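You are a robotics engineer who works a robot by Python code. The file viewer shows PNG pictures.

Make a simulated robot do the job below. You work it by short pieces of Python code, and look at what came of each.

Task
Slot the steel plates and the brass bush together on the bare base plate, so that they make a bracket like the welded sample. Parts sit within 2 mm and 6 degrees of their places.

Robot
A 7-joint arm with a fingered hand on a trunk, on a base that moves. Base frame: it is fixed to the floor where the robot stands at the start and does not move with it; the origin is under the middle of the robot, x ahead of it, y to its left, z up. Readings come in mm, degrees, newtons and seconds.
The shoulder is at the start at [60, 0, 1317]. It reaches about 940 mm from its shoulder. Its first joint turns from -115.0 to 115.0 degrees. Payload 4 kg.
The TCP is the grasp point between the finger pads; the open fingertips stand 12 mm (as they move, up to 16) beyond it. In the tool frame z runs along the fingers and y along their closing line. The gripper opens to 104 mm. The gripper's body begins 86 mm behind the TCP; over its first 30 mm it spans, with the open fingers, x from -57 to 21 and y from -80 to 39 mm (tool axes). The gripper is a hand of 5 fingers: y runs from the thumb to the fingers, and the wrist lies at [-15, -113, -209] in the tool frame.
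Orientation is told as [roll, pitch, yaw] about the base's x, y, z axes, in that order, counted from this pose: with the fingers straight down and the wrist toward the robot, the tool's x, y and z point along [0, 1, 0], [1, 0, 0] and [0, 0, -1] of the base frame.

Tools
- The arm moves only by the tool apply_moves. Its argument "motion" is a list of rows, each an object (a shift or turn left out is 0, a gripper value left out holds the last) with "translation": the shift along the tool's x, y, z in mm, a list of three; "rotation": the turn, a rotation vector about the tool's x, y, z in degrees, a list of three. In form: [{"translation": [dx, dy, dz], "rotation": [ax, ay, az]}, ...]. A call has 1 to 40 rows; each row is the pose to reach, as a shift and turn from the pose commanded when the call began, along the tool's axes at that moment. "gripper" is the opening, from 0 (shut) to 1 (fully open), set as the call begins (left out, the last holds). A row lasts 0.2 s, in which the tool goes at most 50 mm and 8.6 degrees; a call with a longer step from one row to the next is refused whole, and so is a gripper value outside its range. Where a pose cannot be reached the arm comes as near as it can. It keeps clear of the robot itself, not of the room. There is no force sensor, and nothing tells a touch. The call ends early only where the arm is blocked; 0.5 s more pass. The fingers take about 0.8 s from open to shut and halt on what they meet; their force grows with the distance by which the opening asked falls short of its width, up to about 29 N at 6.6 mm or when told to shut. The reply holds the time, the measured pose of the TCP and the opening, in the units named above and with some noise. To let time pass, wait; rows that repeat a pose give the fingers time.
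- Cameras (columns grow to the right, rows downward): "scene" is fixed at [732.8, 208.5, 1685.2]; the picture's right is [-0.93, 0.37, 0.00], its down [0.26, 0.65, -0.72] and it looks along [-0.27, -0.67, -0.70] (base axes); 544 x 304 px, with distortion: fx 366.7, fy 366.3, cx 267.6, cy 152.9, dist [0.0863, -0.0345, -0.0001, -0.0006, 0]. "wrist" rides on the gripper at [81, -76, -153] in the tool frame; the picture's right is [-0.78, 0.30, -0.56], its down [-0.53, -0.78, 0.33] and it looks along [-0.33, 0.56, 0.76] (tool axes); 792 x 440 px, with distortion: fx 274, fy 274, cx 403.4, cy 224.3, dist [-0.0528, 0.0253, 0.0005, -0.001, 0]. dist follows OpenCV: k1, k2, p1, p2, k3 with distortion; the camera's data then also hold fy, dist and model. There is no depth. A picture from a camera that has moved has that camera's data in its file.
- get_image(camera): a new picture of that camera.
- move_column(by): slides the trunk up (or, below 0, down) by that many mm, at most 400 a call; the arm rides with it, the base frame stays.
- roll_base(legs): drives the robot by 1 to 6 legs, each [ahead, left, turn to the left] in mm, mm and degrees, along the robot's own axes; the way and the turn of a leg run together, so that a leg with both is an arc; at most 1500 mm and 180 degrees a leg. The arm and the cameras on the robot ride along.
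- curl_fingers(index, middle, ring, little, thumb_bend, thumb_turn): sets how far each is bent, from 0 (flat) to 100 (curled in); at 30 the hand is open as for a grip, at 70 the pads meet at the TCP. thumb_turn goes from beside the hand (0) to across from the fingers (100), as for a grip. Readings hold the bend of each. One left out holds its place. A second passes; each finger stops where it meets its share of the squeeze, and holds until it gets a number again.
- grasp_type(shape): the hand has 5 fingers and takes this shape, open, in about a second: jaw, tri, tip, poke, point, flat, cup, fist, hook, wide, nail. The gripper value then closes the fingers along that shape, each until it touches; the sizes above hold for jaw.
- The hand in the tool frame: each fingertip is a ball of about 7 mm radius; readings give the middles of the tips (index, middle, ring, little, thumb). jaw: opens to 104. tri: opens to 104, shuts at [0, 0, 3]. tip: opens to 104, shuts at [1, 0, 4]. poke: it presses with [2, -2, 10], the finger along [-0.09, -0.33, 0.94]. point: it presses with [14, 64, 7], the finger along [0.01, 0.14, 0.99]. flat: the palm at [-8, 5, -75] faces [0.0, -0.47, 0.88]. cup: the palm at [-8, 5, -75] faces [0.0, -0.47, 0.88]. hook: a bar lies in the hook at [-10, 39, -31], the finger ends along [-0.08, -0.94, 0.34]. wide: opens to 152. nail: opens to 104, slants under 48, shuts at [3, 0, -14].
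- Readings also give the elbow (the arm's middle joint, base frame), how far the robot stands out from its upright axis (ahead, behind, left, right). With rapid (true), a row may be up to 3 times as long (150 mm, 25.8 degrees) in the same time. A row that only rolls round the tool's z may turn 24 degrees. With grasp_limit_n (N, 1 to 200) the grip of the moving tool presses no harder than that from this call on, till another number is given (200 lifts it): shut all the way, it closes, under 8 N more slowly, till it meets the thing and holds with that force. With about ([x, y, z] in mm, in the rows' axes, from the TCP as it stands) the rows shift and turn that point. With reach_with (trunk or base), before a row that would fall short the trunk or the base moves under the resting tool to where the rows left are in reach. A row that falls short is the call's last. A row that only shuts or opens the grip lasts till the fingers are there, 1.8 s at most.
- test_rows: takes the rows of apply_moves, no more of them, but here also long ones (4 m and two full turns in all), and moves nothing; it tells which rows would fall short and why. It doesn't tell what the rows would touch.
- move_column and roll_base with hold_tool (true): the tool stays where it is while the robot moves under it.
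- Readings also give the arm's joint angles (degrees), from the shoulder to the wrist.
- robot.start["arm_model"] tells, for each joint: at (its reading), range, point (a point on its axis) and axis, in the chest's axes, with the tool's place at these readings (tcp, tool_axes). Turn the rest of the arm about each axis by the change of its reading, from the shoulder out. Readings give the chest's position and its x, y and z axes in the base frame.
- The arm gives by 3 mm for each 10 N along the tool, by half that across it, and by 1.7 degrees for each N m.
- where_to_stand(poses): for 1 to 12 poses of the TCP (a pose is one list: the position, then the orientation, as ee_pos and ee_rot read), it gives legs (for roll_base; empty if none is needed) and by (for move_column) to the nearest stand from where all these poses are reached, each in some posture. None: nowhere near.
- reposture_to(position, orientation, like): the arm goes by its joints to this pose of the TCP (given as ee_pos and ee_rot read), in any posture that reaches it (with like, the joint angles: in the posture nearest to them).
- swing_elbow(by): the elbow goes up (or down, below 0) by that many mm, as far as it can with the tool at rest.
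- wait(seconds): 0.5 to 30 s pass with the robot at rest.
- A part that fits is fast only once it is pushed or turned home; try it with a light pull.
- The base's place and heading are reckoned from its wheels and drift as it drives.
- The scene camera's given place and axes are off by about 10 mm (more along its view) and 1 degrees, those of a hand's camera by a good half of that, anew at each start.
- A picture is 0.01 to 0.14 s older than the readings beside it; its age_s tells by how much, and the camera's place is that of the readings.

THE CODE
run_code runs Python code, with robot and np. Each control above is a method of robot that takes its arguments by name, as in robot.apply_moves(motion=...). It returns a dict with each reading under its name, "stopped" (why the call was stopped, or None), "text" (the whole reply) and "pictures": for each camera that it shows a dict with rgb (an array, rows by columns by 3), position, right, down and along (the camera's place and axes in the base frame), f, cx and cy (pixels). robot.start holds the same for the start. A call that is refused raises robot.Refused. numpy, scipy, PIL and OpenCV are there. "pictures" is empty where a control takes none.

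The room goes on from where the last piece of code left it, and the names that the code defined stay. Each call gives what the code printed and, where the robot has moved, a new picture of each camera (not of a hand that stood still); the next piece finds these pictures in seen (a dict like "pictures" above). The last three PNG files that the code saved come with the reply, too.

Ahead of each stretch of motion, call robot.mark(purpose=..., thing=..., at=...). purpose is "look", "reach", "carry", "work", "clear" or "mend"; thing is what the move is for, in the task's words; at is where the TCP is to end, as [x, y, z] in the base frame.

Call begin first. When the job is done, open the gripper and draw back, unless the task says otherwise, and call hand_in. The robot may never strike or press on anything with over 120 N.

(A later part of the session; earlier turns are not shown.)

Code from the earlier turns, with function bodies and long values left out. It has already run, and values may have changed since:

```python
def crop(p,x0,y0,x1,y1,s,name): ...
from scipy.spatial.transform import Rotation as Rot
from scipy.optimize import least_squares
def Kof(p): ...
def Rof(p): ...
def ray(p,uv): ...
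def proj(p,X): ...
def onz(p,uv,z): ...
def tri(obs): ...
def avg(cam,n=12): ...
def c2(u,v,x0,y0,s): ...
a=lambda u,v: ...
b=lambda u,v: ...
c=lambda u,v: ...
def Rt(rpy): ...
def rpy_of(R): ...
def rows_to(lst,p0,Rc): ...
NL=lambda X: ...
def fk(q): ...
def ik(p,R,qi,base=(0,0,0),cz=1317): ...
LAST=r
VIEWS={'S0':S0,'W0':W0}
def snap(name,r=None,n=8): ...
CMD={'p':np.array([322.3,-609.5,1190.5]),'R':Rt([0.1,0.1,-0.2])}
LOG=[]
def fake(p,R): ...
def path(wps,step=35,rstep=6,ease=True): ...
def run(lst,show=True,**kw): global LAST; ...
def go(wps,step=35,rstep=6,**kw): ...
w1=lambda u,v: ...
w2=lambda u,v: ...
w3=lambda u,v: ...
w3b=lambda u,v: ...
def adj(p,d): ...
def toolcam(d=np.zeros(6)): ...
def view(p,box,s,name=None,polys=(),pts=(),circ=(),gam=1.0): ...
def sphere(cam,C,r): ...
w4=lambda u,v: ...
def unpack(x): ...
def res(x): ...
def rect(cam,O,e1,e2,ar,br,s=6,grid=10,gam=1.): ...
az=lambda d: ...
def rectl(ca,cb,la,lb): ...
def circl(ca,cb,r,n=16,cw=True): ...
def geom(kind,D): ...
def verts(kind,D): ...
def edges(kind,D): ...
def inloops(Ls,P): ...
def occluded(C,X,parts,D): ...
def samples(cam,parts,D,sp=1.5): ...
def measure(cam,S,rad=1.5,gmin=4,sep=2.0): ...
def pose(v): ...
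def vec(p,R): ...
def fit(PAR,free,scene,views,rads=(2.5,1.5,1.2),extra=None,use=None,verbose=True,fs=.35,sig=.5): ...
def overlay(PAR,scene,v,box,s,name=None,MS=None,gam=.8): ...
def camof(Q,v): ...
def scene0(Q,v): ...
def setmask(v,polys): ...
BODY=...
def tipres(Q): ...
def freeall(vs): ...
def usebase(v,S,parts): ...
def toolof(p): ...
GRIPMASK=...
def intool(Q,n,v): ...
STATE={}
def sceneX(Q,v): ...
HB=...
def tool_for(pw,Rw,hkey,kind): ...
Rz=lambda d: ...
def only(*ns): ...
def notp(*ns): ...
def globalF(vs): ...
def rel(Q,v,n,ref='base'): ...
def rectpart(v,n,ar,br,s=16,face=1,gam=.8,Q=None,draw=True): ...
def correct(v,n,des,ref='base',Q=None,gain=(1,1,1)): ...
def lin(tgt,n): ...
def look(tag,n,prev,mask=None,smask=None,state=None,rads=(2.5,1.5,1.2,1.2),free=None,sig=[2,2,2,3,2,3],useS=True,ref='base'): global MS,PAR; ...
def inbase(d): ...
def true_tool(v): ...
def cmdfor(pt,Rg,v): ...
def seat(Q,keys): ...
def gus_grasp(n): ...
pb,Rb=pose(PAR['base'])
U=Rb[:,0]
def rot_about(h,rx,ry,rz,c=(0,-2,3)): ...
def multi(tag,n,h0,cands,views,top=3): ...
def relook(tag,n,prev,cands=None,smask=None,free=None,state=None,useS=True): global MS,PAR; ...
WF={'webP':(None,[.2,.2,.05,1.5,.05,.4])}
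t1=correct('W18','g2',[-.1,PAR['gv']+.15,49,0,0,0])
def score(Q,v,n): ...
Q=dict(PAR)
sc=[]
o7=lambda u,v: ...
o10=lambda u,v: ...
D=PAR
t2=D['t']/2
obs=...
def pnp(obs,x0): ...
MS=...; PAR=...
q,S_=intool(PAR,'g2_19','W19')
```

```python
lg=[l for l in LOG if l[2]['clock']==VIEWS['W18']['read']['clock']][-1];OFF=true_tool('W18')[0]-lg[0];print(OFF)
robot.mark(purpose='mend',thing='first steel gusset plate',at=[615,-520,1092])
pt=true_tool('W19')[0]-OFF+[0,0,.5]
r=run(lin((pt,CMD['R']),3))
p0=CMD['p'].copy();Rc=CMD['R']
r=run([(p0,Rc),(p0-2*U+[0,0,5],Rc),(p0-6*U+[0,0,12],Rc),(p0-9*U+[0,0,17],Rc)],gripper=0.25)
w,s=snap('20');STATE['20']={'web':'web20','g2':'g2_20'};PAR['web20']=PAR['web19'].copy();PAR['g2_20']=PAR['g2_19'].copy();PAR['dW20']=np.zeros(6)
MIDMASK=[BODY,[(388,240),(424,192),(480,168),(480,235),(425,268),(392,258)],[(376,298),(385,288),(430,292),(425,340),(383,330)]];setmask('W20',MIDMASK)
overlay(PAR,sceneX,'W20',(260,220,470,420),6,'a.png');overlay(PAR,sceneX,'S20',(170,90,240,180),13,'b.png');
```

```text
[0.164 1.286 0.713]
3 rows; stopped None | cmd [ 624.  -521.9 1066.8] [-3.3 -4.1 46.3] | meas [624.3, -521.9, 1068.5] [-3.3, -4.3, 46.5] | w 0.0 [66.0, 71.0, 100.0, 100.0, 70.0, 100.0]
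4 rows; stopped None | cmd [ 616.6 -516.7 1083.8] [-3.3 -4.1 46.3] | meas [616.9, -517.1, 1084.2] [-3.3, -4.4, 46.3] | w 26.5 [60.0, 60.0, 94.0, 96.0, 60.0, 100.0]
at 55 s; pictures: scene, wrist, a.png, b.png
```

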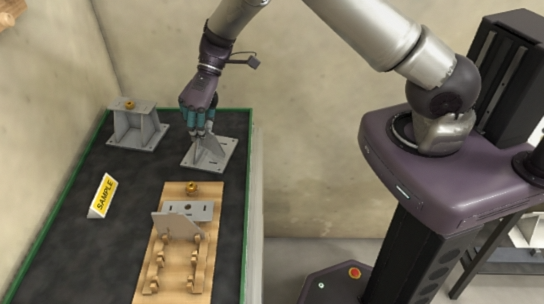

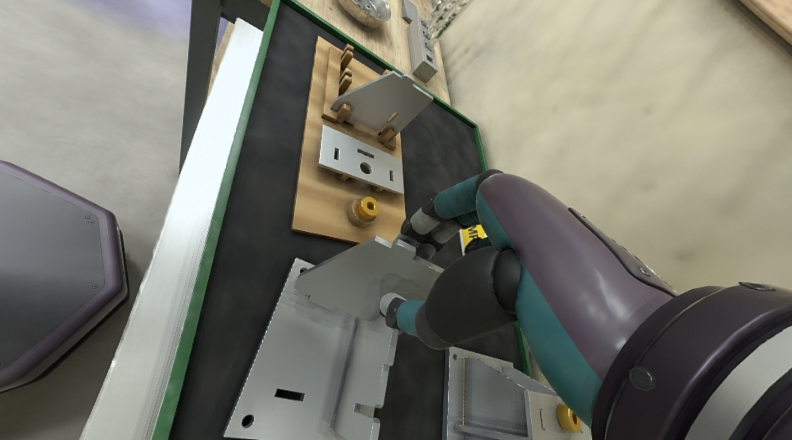

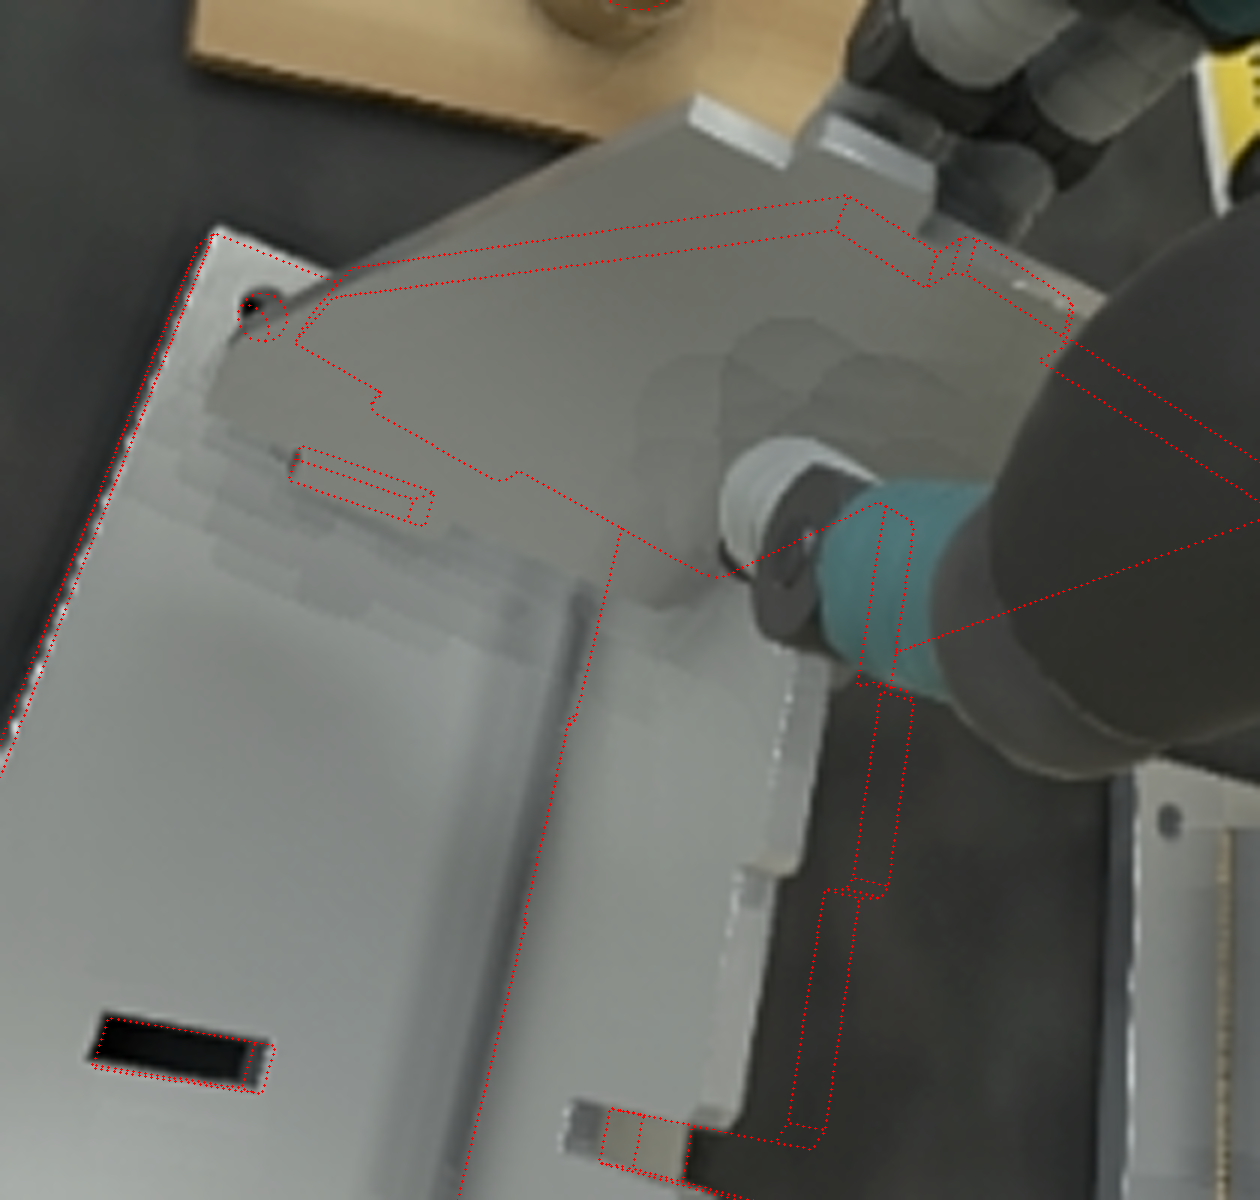

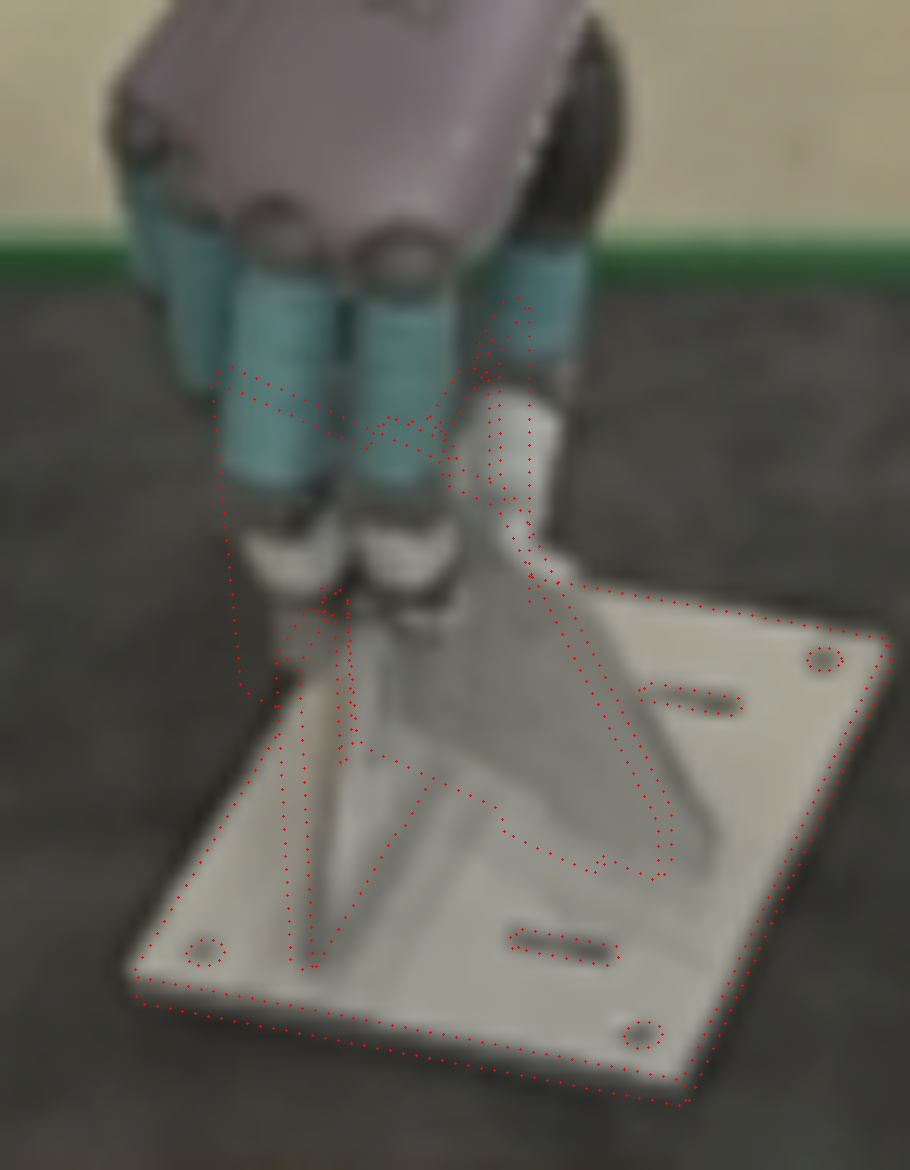

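```python
STATE['20']={'web':None,'g2':None}
PAR,MS=fit(PAR,{'dW20':(np.zeros(6),[.7,.7,.7,.12,.12,.12])},sceneX,['W20'],rads=(2.5,1.5,1.2),use=usebase)
STATE['20']={'web':'web20','g2':None};sc=[];Q=dict(PAR)
for t in np.arange(9,16,.7):
    Q['web20']=inbase([0,0,.5,t,0,-90]);sc.append((score(Q,'W20','web'),t))
print(max(sc));PAR['web20']=inbase([0,0,.5,max(sc)[1],0,-90])
PAR,MS=fit(PAR,{'web20':(None,[1,1,1,2,1,2]),'dW20':(np.zeros(6),[.7,.7,.7,.12,.12,.12])},sceneX,['W20'],rads=(3,2,1.2),use=usebase);print(rel(PAR,'W20','web'))
o6=lambda u,v:c2(u,v,260,220,6);o13=lambda u,v:c2(u,v,170,90,13)
obs=[('W20',[-D['gtoe'],-t2,0],o6(204,410)),('W20',[-D['gtoe'],-t2,D['gth']],o6(234,343)),('W20',[-D['gfr'],-t2,D['H']],o6(688,120)),('W20',[-D['gfr'],t2,D['H']],o6(701,94)),
('W20',[-D['gt']-D['gtt']/2,-t2,D['H']],o6(785,168)),('W20',[-D['gb']+D['gbt']/2,-t2,0],o6(452,523)),('W20',[-5,-t2,0],o6(645,610)),('S20',[-D['gtoe'],t2,0],o13(702,888)),('S20',[-D['gtoe'],-t2,D['gth']],o13(719,835))]
PAR['g2_20']=pnp(obs,inbase([-10,30,45,-10,-13,-5]));STATE['20']['g2']='g2_20';print(rel(PAR,'W20','g2'))
setmask('S20',[[(175,80),(218,80),(214,129),(206,140),(188,140),(178,115)]])
PAR,MS=fit(PAR,{'g2_20':(None,[1,1,1,2,1,2]),'web20':(None,[1,1,1,2,1,2])},sceneX,['W20','S20'],rads=(2,1.5,1.2),use=usebase);print(rel(PAR,'W20','g2'),rel(PAR,'W20','web'),rel(PAR,'W20','g2','web'))
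q,S_=intool(PAR,'g2_20','W20');print(vec(q,S_@HB['gus'].T),true_tool('W20')[0]-CMD['p'],Rb.T@(true_tool('W20')[0]-pb),LAST['fingertips'])
for t in LAST['fingertips']:print('tip in gusset',(S_.T@(t-q)).round(1))
overlay(PAR,sceneX,'W20',(260,220,470,420),6,'a.png',MS);overlay(PAR,sceneX,'S20',(170,90,240,180),13,'b.png',MS);
```

```text
W20 794 med 0.11; 

dW20 [ 0.26  1.23  1.06 -0.08  0.02  0.05] [0.29 0.26 0.1  0.04 0.05 0.03]
(np.float64(1397.1942777378918), np.float64(13.199999999999996))
W20 992 med 0.12; 

web20 [ 623.89 -572.06  968.03   13.19   -0.02 -125.58] [0.3  0.32 0.72 0.11 0.13 0.14]
dW20 [ 0.26  1.16  1.03 -0.09  0.03  0.04] [0.29 0.28 0.1  0.04 0.05 0.03]
[  0.014  -0.354   0.646  13.188  -0.02  -90.7  ]
[-0.   0.5  0.  -0.3  0.1  0.1 -0.3 -0.2  0.2  0.2 -1.  -0.3  0.7  0.2 -0.1  0.3 -0.3 -0. ]
[-10.281  25.253  43.231 -14.806 -14.974  -9.406]
W20 1165 med 0.12; S20 367 med 0.19; 

g2_20 [ 629.68 -544.69 1011.43  -14.52  -14.79  -43.63] [0.25 0.19 0.58 0.23 0.2  0.22]
web20 [ 623.86 -572.06  968.08   13.19   -0.03 -125.59] [0.24 0.25 0.58 0.09 0.12 0.12]
[-10.892  25.412  44.045 -14.517 -14.792  -8.745] [ -0.009  -0.369   0.69   13.192  -0.033 -90.705] [-25.62   -1.005  44.781 -16.316  -1.72   82.216]
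[-24.975 -16.792  73.169  18.794 -11.413  -1.1  ] [-0.104  0.487  0.284] [-37.995  41.225 116.673] [[8.2, 20.0, 4.2], [-8.2, 19.8, 4.0], [-25.2, -5.9, -54.0], [-35.9, -9.2, -61.7], [0.3, -20.8, 3.4]]
tip in gusset [-18.2  11.6  82.1]
tip in gusset [-2.1 12.1 79.1]
tip in gusset [ 25.6 -29.8 121.4]
tip in gusset [ 37.5 -34.9 125.5]
tip in gusset [-11.  -27.   68.4]
at 55 s; pictures: a.png, b.png
```

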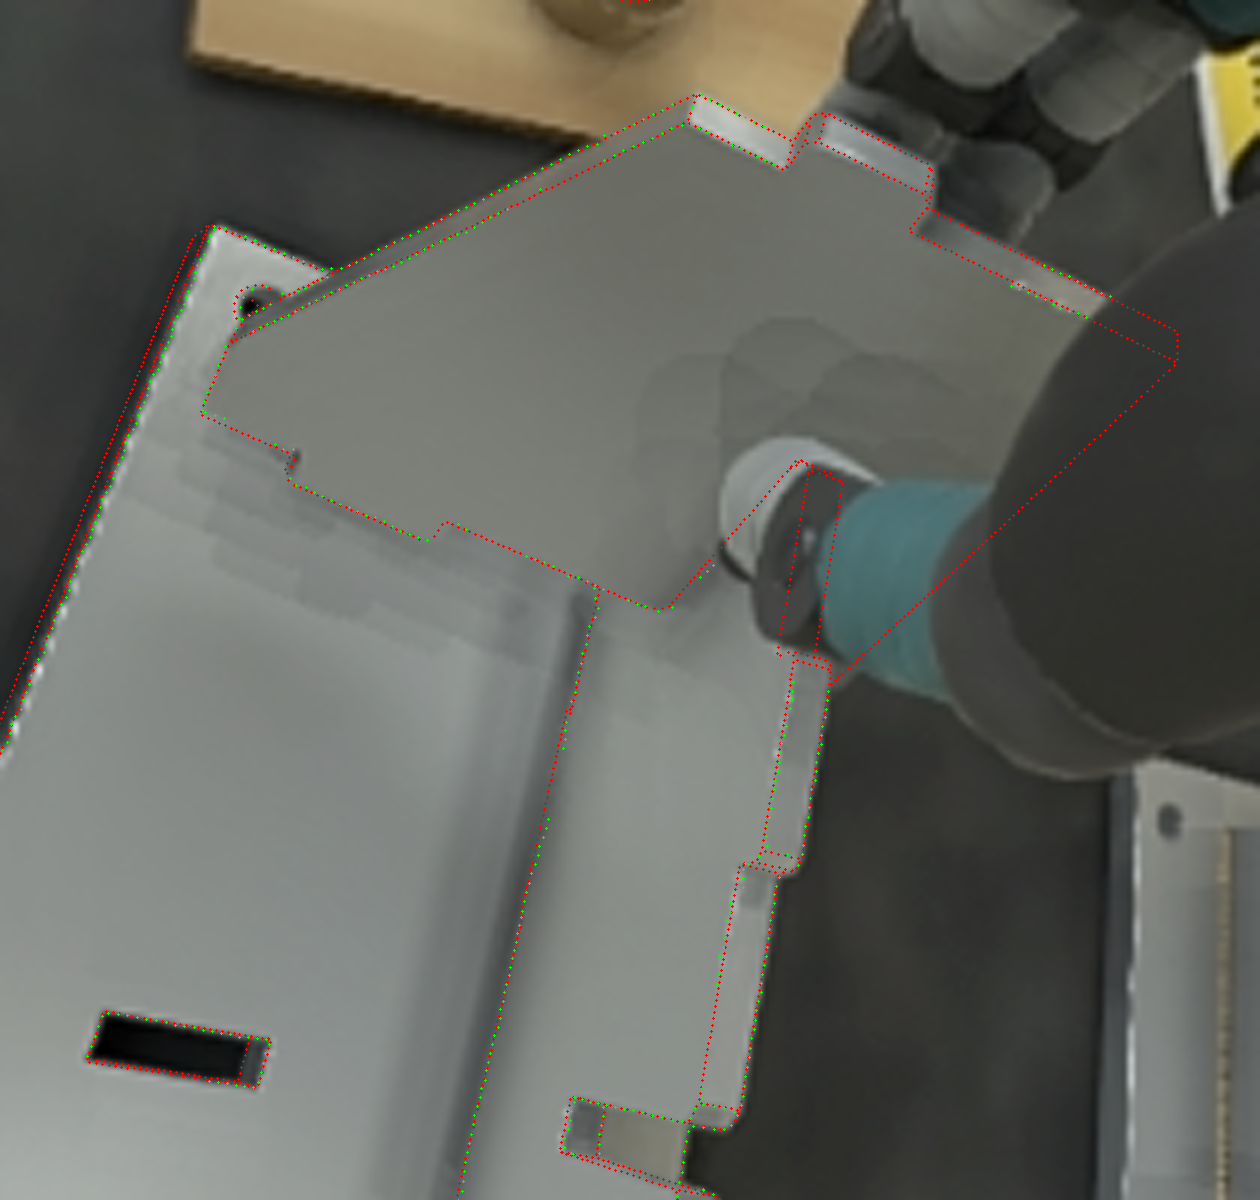

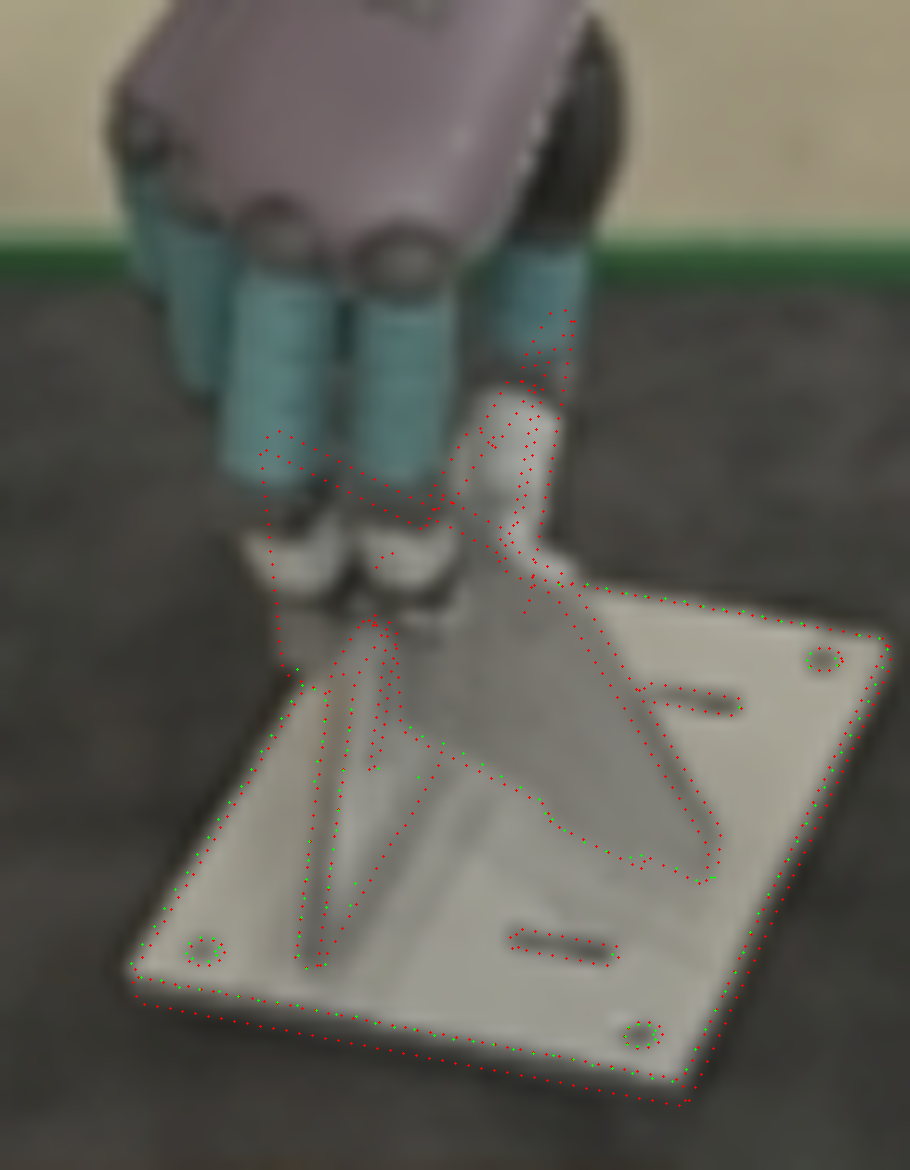

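```python
pw,Rw=pose(PAR['web20']);Rwg=Rw@Rz(90)   # gusset axes when square to the web
Rdes=Rwg@Rot.from_euler('xyz',[0,-1.5,-3],degrees=True).as_matrix()
pdes=pw+Rwg@[1.0,38.8,44.0]
Rg=Rdes@HB['gus'].T;pg=pdes+Rdes@[-27,2.5,77.5]
print(Rb.T@(pg-pb),rpy_of(Rg))
tg=cmdfor(pg,Rg,'W20');print(robot.test_rows(motion=rows_to([tg],CMD['p'],CMD['R']))['text'])
robot.mark(purpose='mend',thing='first steel gusset plate',at=pg.tolist())
r=run(lin(tg,4))
r=run([(CMD['p'],CMD['R'])],gripper=0)
w,s=snap('21');STATE['21']={'web':'web21','g2':'g2_21'};PAR['web21']=PAR['web20'].copy();PAR['g2_21']=vec(pdes,Rdes);PAR['dW21']=np.zeros(6);setmask('W21',GRIPMASK);print(r['fingertips'])
PAR,MS=fit(PAR,{'dW21':(np.zeros(6),[.7,.7,.7,.12,.12,.12])},sceneX,['W21'],rads=(2.5,1.5,1.2),use=notp('web','g2'))
overlay(PAR,sceneX,'W21',(260,220,470,420),6,'a.png');overlay(PAR,sceneX,'S21',(175,90,245,180),13,'b.png');
```

```text
[-54.153  43.18  111.889] [-14.677  -0.652  51.493]
every row is in reach
fingertips at the last pose, as now bent (base frame): [[611.0, -485.0, 1075.0], [624.0, -496.0, 1079.0], [608.0, -517.0, 1139.0], [613.0, -525.0, 1149.0], [592.0, -522.0, 1077.0]]
4 rows; stopped None | cmd [ 604.5 -505.9 1079. ] [-14.7  -0.6  51.4] | meas [603.3, -504.9, 1079.0] [-14.5, -0.8, 51.5] | w 26.5 [60.0, 60.0, 95.0, 96.0, 60.0, 100.0]
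1 rows; stopped None | cmd [ 604.5 -505.9 1079. ] [-14.7  -0.6  51.4] | meas [603.7, -506.9, 1080.1] [-14.5, -0.7, 51.4] | w 1.0 [68.0, 68.0, 100.0, 100.0, 73.0, 100.0]
[[10.3, 8.2, 3.6], [-5.5, 10.2, 3.3], [-26.1, -6.8, -61.9], [-36.4, -6.9, -68.1], [0.8, -5.0, 1.6]]
W21 864 med 0.13; 

dW21 [-0.5  -0.62 -0.38  0.   -0.02  0.08] [0.26 0.26 0.07 0.04 0.05 0.03]
at 58 s; pictures: scene, wrist, a.png, b.png
```

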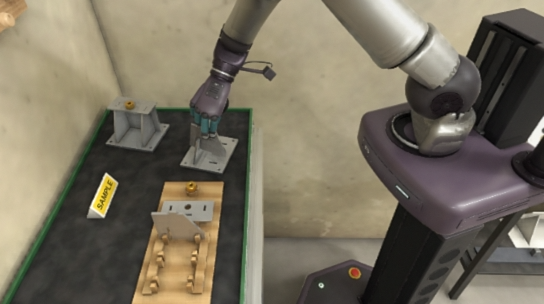

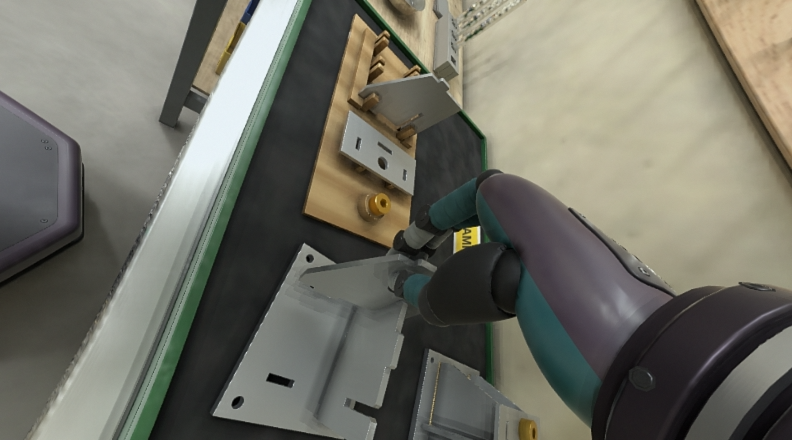

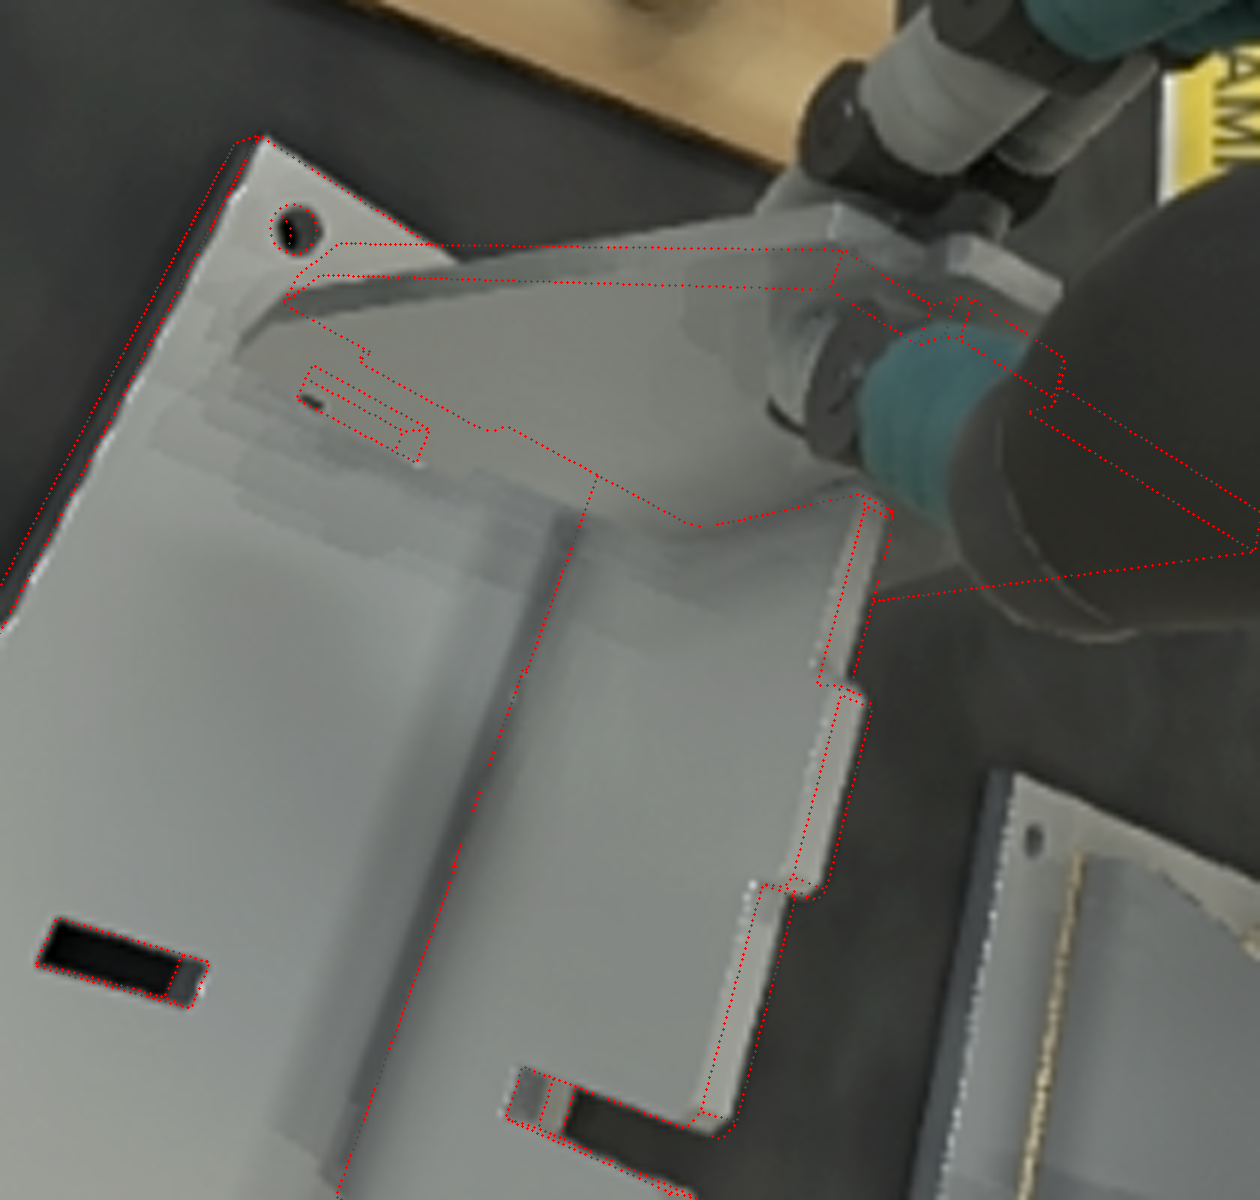

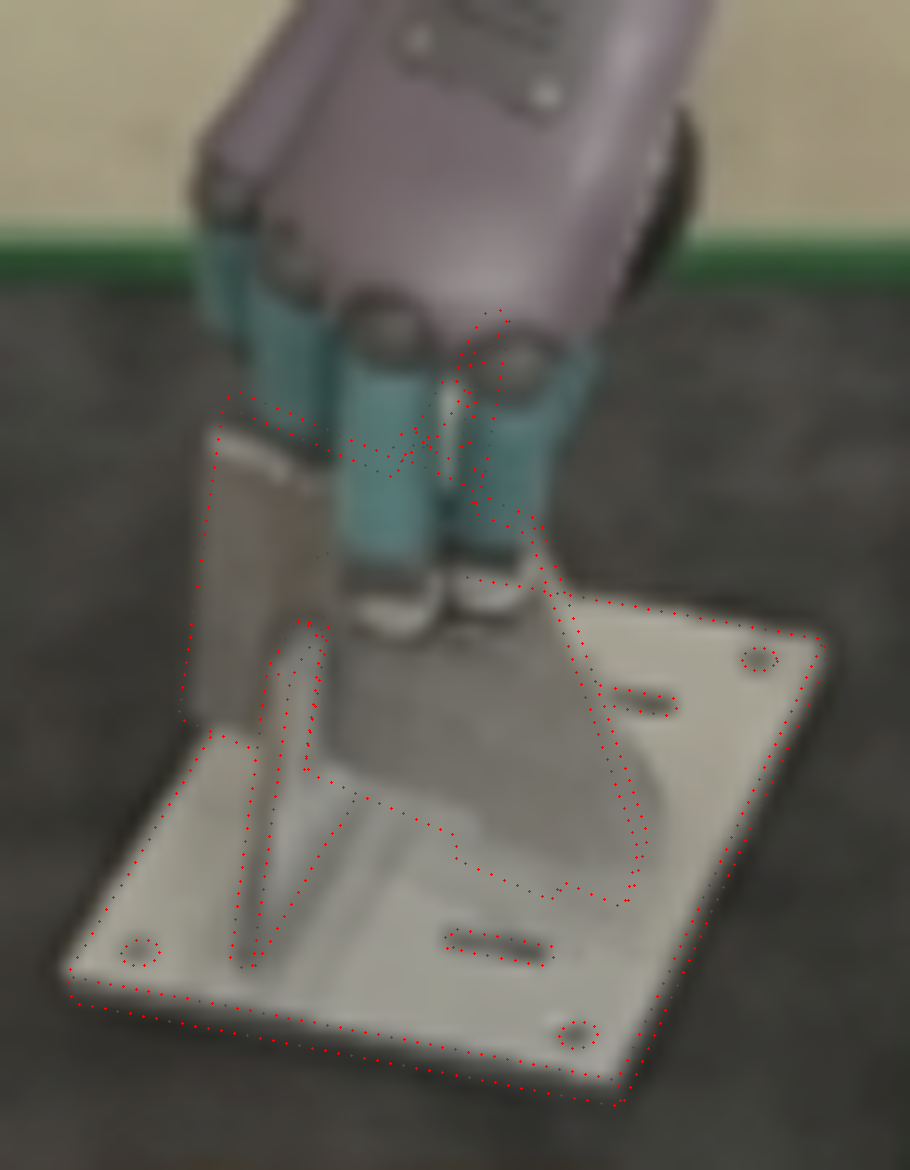

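```python
o13b=lambda u,v:c2(u,v,175,90,13)
obs=[('W21',[-D['gtoe'],-t2,0],o6(233,358)),('W21',[-D['gtoe'],-t2,D['gth']],o6(270,320)),('W21',[-D['gtoe'],t2,D['gth']],o6(288,289)),('W21',[-D['gfr'],-t2,D['H']],o6(830,240)),('W21',[-D['gfr'],t2,D['H']],o6(838,202)),
('W21',[-D['gb']+D['gbt']/2,-t2,0],o6(478,465)),('S21',[D['gbk'],t2,0],o13b(193,715)),('S21',[D['gbk'],t2,D['H']],o13b(210,443)),('S21',[-D['gb']+D['gbt']/2,t2,0],o13b(475,812))]
PAR['g2_21']=pnp(obs,PAR['g2_21']);print(rel(PAR,'W21','g2'))
setmask('S21',[[(188,80),(222,80),(220,128),(214,140),(200,141),(199,125),(190,120)]])
PAR,MS=fit(PAR,{'g2_21':(None,[1,1,1,2,1,2]),'web21':(None,[1,1,1,2,1,2])},sceneX,['W21','S21'],rads=(2,1.5,1.2),use=usebase);print(rel(PAR,'W21','g2'),rel(PAR,'W21','web'),rel(PAR,'W21','g2','web'))
q,S_=intool(PAR,'g2_21','W21');PAR['h_21']=vec(q,S_@HB['gus'].T);print(PAR['h_21'],true_tool('W21')[0]-CMD['p'],Rb.T@(true_tool('W21')[0]-pb))
for t in LAST['fingertips']:print('tip in gusset',(S_.T@(t-q)).round(1))
def joint(Q,v,n):
    """slit top and slit mouth of gusset n in the web's frame: (u, v, z)"""
    parts=sceneX(Q,v)[1];p,R=parts[n][1];pw,Rw=parts['web'][1];Rw=Rw@Rz(90)
    return (Rw.T@(p+R@[0,0,Q['H']/2+.4]-pw)).round(2),(Rw.T@(p-pw)).round(2),Rot.from_matrix(Rw.T@R).as_euler('xyz',degrees=True).round(2)
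print(joint(PAR,'W21','g2'))
overlay(PAR,sceneX,'W21',(260,220,470,420),6,'a.png',MS);overlay(PAR,sceneX,'S21',(175,90,245,180),13,'b.png',MS);
```

```text
[-0.3  0.8  1.2  0.1  0.5 -0.3 -0.   0.1 -0.2 -0.1 -0.4 -0.4  0.3  0.1  0.4 -0.   1.   0.1]
[-12.177  34.96   44.532  -8.291 -13.932   2.166]
W21 1327 med 0.14; S21 390 med 0.20; 

g2_21 [ 634.39 -536.5  1010.17   -8.97  -13.55  -32.66] [0.23 0.21 0.41 0.2  0.3  0.22]
web21 [ 624.02 -572.09  968.41   14.3    -0.19 -125.48] [0.23 0.24 0.43 0.11 0.1  0.12]
[-11.705  34.825  42.783  -8.973 -13.547   2.218] [  0.131  -0.302   1.026  14.301  -0.186 -90.602] [-34.864  -1.484  43.588  -8.096   0.729  92.698]
[-24.298  -5.769  77.278   8.222   0.877  -5.99 ] [-0.446 -0.138  0.039] [-54.076  42.471 111.644]
tip in gusset [-34.1   6.9  74.9]
tip in gusset [-18.2   7.1  75.5]
tip in gusset [ -0.4 -21.1 137.6]
tip in gusset [  9.7 -23.2 143.7]
tip in gusset [-26.   -7.4  75. ]
(array([-1.21, 41.26, 88.41]), array([-1.48, 34.86, 43.59]), array([-8.1 ,  0.73,  2.7 ]))
at 58 s; pictures: a.png, b.png
```

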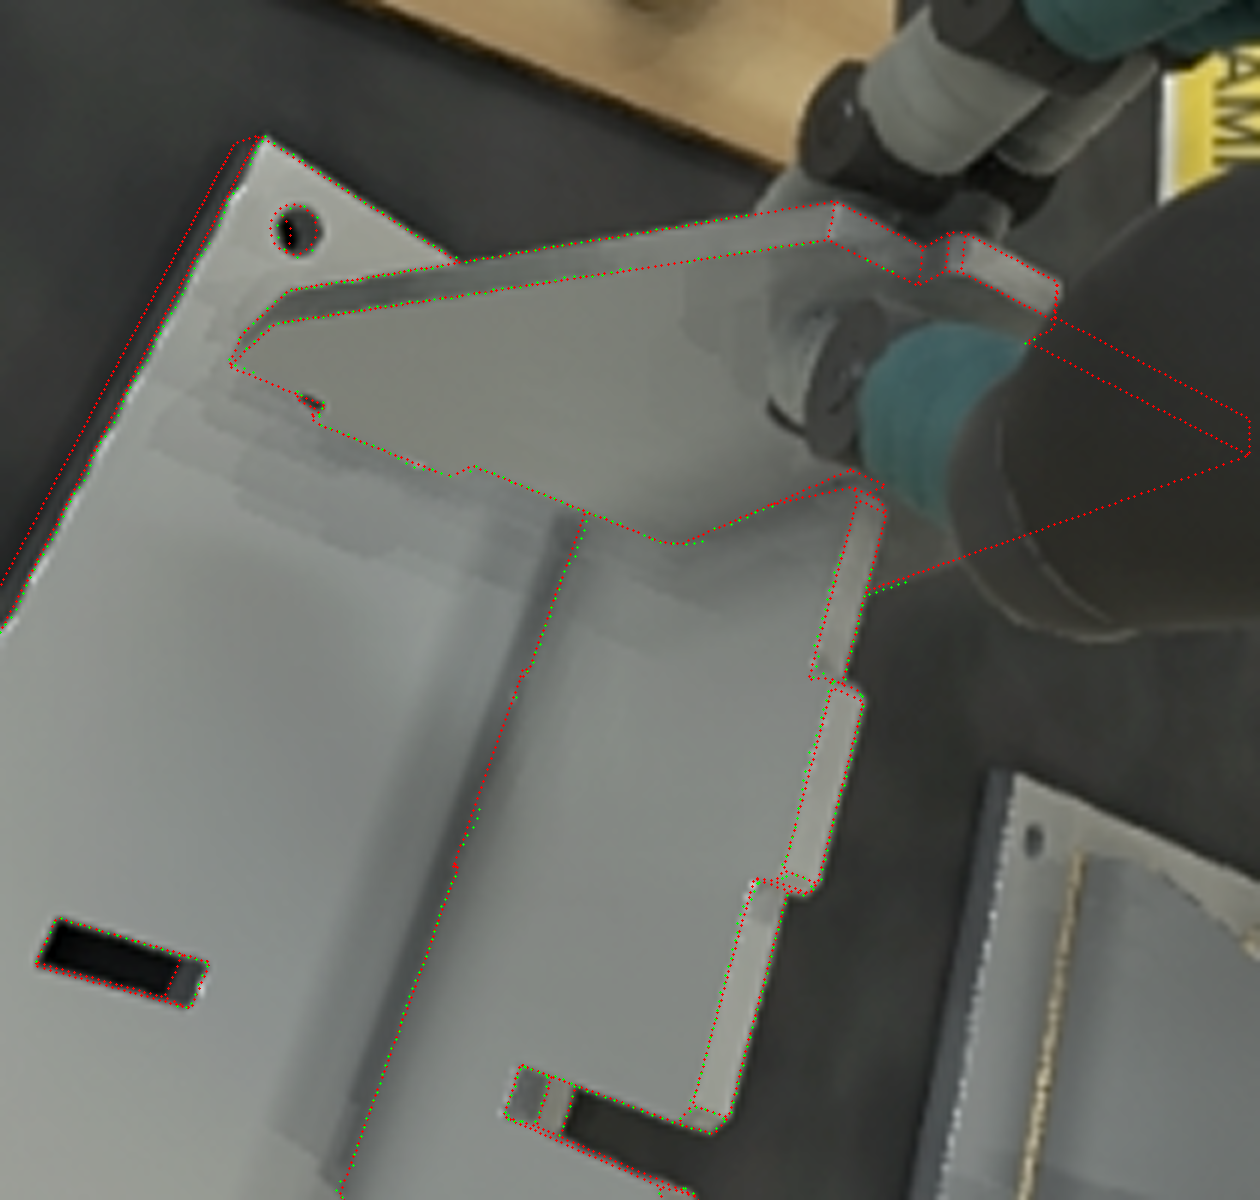

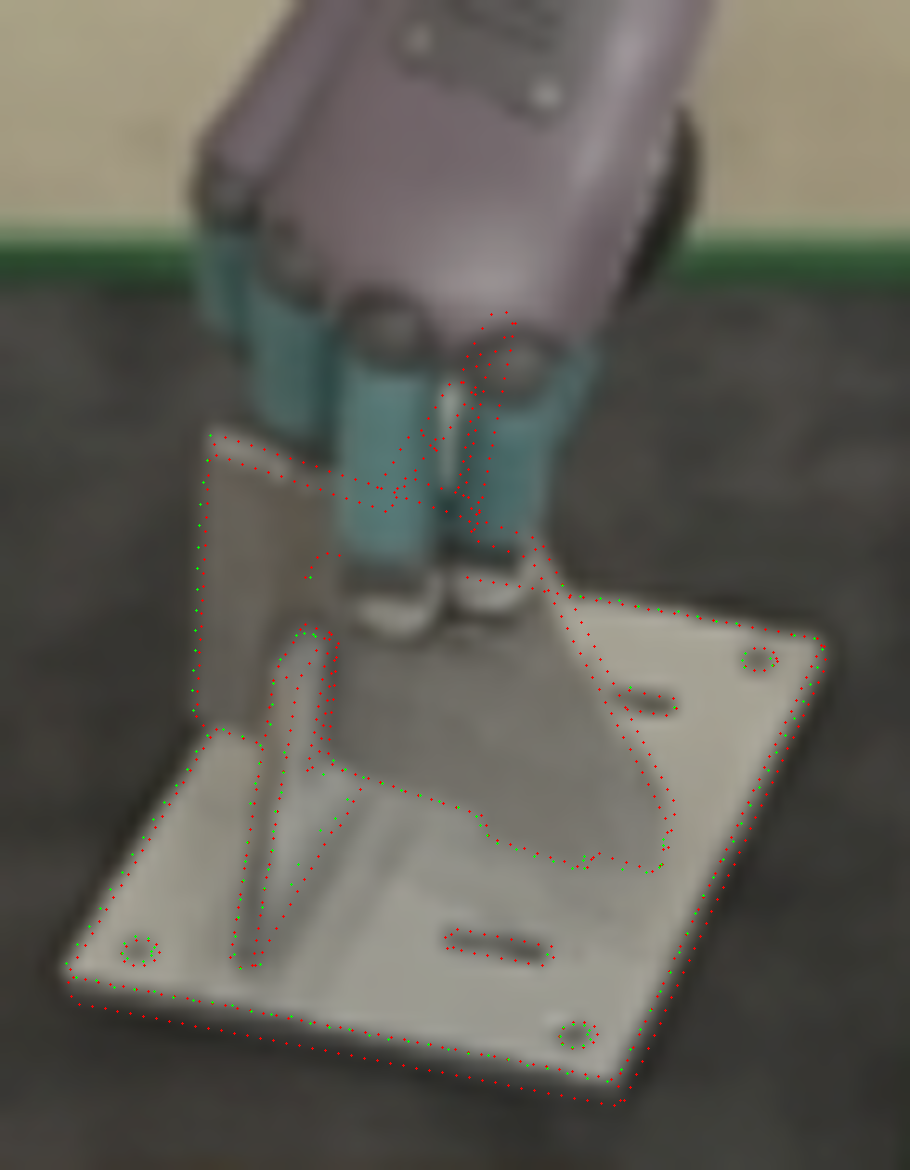

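```python
pw,Rw=pose(PAR['web21']);pw1,Rw1=pose(inbase([0,-.1,0.3,0,0,-90.3]))
rv=Rot.from_matrix(Rw1@Rw.T).as_rotvec();p0=CMD['p'].copy();Rc=CMD['R'].copy();lst=[]
for f in(.1,.28,.5,.72,.9,1):
    dR=Rot.from_rotvec(rv*f).as_matrix();lst.append((pw+(pw1-pw)*f+dR@(p0-pw),dR@Rc))
r=run(lst)
STATE['21h']={'web':'webP','g2':'h_21'};VIEWS['W21h']=VIEWS['W21']
relook('22','g2','21h',free={'webP':(None,[.3,.3,.2,2,.1,.6])},cands=[(a_,b_,c_) for a_ in(-4,-2,0,2) for b_ in(-1,0,1) for c_ in(-4,-2,0,2,4)])
print(rel(PAR,'W22','web'),joint(PAR,'W22','g2'))
overlay(PAR,sceneX,'W22',(260,220,470,420),6,'a.png',MS);overlay(PAR,sceneX,'S22',(170,90,240,180),13,'b.png',MS);
```

```text
6 rows; stopped None | cmd [ 627.6 -522.7 1088.4] [-0.4 -0.  51.6] | meas [627.0, -521.7, 1088.3] [-0.3, 0.1, 51.6] | w 1.1 [69.0, 69.0, 100.0, 100.0, 72.0, 100.0]
(0, 1, -2) 873 161 [-24.54  -6.45  77.27   7.94   0.79  -5.5 ]
(0, -1, 0) 872 174 [-25.24  -6.86  76.95   8.08   0.43  -4.86]
W22 1253 med 0.13; S22 353 med 0.17; 

dW22 [-0.42  0.7  -0.22  0.11 -0.04  0.05] [0.3  0.25 0.08 0.04 0.06 0.03]
h_22 [-25.22  -6.87  77.02   8.21   0.64  -4.89] [0.2  0.17 0.41 0.22 0.33 0.18]
webP [ 624.16 -571.91  967.44    0.38    0.04 -125.37] [0.11 0.12 0.19 0.09 0.07 0.1 ]
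60.1 [[8.9, 7.7, 4.2], [-5.4, 9.2, 3.0]] [0.8, -5.0, 1.6]
REL [-0.58 34.11 43.94 -8.39  0.46  1.38]
[  0.152  -0.073   0.059   0.378   0.04  -90.488] (array([-0.29, 40.86, 88.64]), array([-0.74, 34.21, 43.86]), array([-8.42,  0.84,  1.86]))
at 60 s; pictures: scene, wrist, a.png, b.png
```

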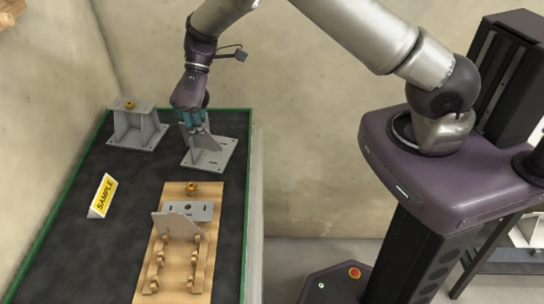

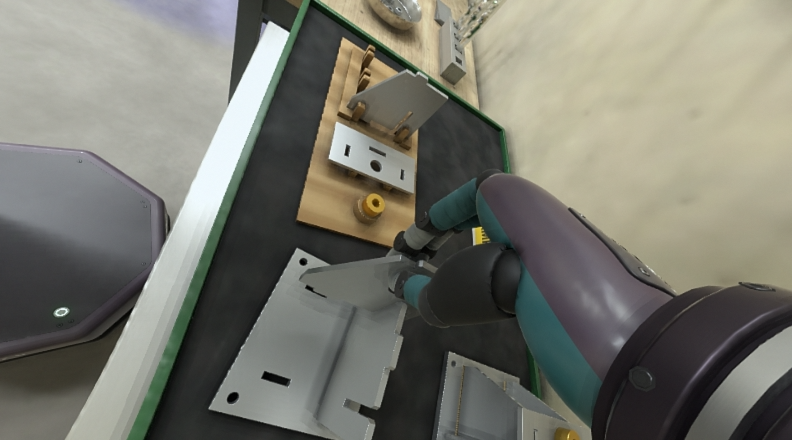

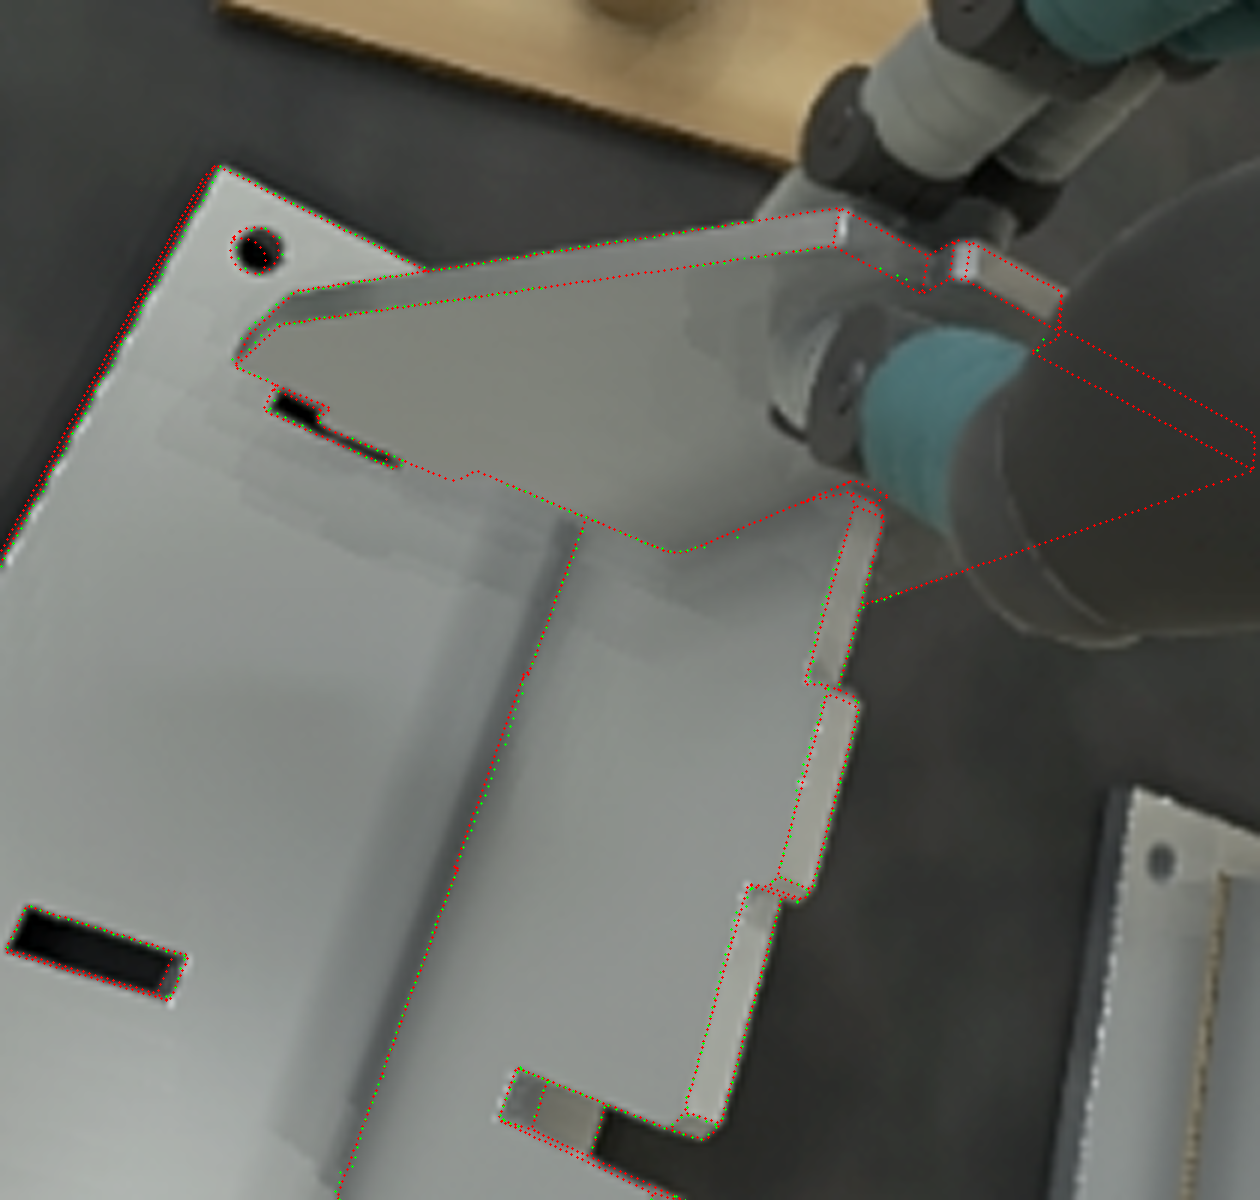

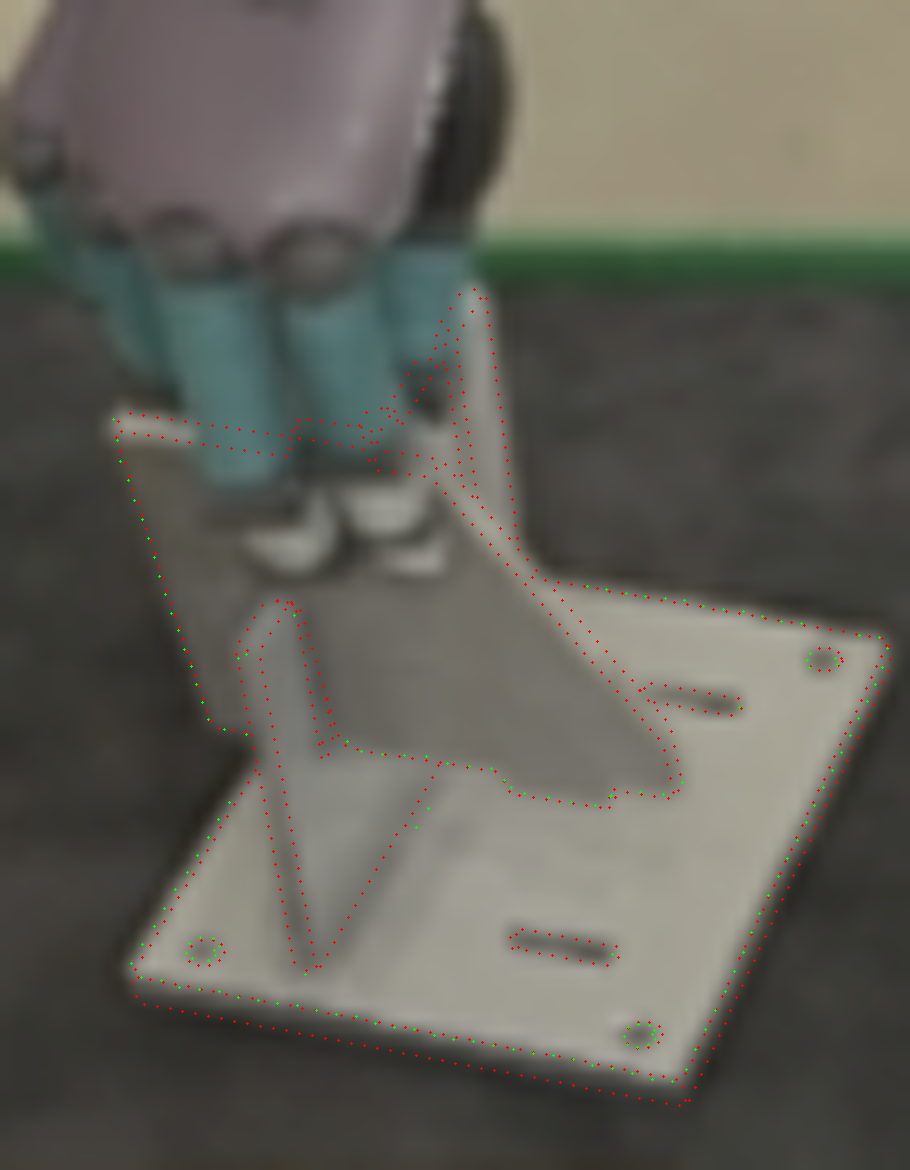

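```python
def about(tgt,c,n,fr=None):
    """rows to tgt such that the world point c (riding with the tool) goes on a straight line"""
    p0,Rc=CMD['p'],CMD['R'];l=Rc.T@(c-p0);c1=tgt[0]+tgt[1]@l;rv=Rot.from_matrix(Rc.T@tgt[1]).as_rotvec();o=[]
    for f in (fr or np.arange(1,n+1)/n):
        R=Rc@Rot.from_rotvec(rv*f).as_matrix();o.append((c+(c1-c)*f-R@l,R))
    return o
pg_,Rg_=sceneX(PAR,'W22')[1]['g2'][1]
tg=correct('W22','g2',[0,40.1,43.8,0,0,0])
r=run(about(tg,pg_+Rg_@[0,0,45],4,[.2,.55,.85,1]))
WF={'webP':(None,[.3,.3,.2,2,.1,.6])}
relook('23','g2','22',free=WF,cands=[(a_,b_,c_) for a_ in(-4,-2,0,2) for b_ in(-1,0,1) for c_ in(-4,-2,0,2,4)])
print(rel(PAR,'W23','web'),joint(PAR,'W23','g2'))
overlay(PAR,sceneX,'W23',(260,220,470,420),6,'a.png',MS);overlay(PAR,sceneX,'S23',(170,90,240,180),13,'b.png',MS);view(VIEWS['W23'],(340,275,430,335),14,'c.png',gam=.7);
```

```text
4 rows; stopped None | cmd [ 625.1 -526.7 1088.5] [-0.1 -8.4 50.2] | meas [624.8, -525.6, 1088.7] [-0.2, -8.5, 50.2] | w 0.3 [68.0, 70.0, 100.0, 100.0, 72.0, 100.0]
(-2, 1, 4) 693 185 [-22.15  -6.74  77.61   6.53   0.27  -0.5 ]
(-4, 1, 4) 609 184 [-22.15  -6.73  77.6    6.52   0.26  -0.51]
W23 1220 med 0.13; S23 365 med 0.17; 

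dW23 [ 0.34 -0.08 -1.    0.01 -0.03  0.07] [0.31 0.26 0.1  0.04 0.06 0.04]
h_23 [-22.13  -6.76  77.45   6.5    0.25  -0.52] [0.17 0.15 0.38 0.17 0.24 0.16]
webP [ 624.09 -571.88  967.45    2.31    0.05 -125.34] [0.13 0.13 0.18 0.09 0.08 0.11]
61.3 [[11.3, 8.1, 3.4], [-5.3, 7.6, 2.5]] [4.1, -5.4, 3.5]
REL [-2.67 40.74 43.19  1.94  0.11 -4.38]
[  0.076  -0.085   0.067   2.309   0.053 -90.462] (array([ 0.47, 39.35, 88.39]), array([-1.34, 40.85, 43.18]), array([ 1.73,  2.41, -3.92]))
at 61 s; pictures: scene, wrist, a.png, b.png, c.png
```

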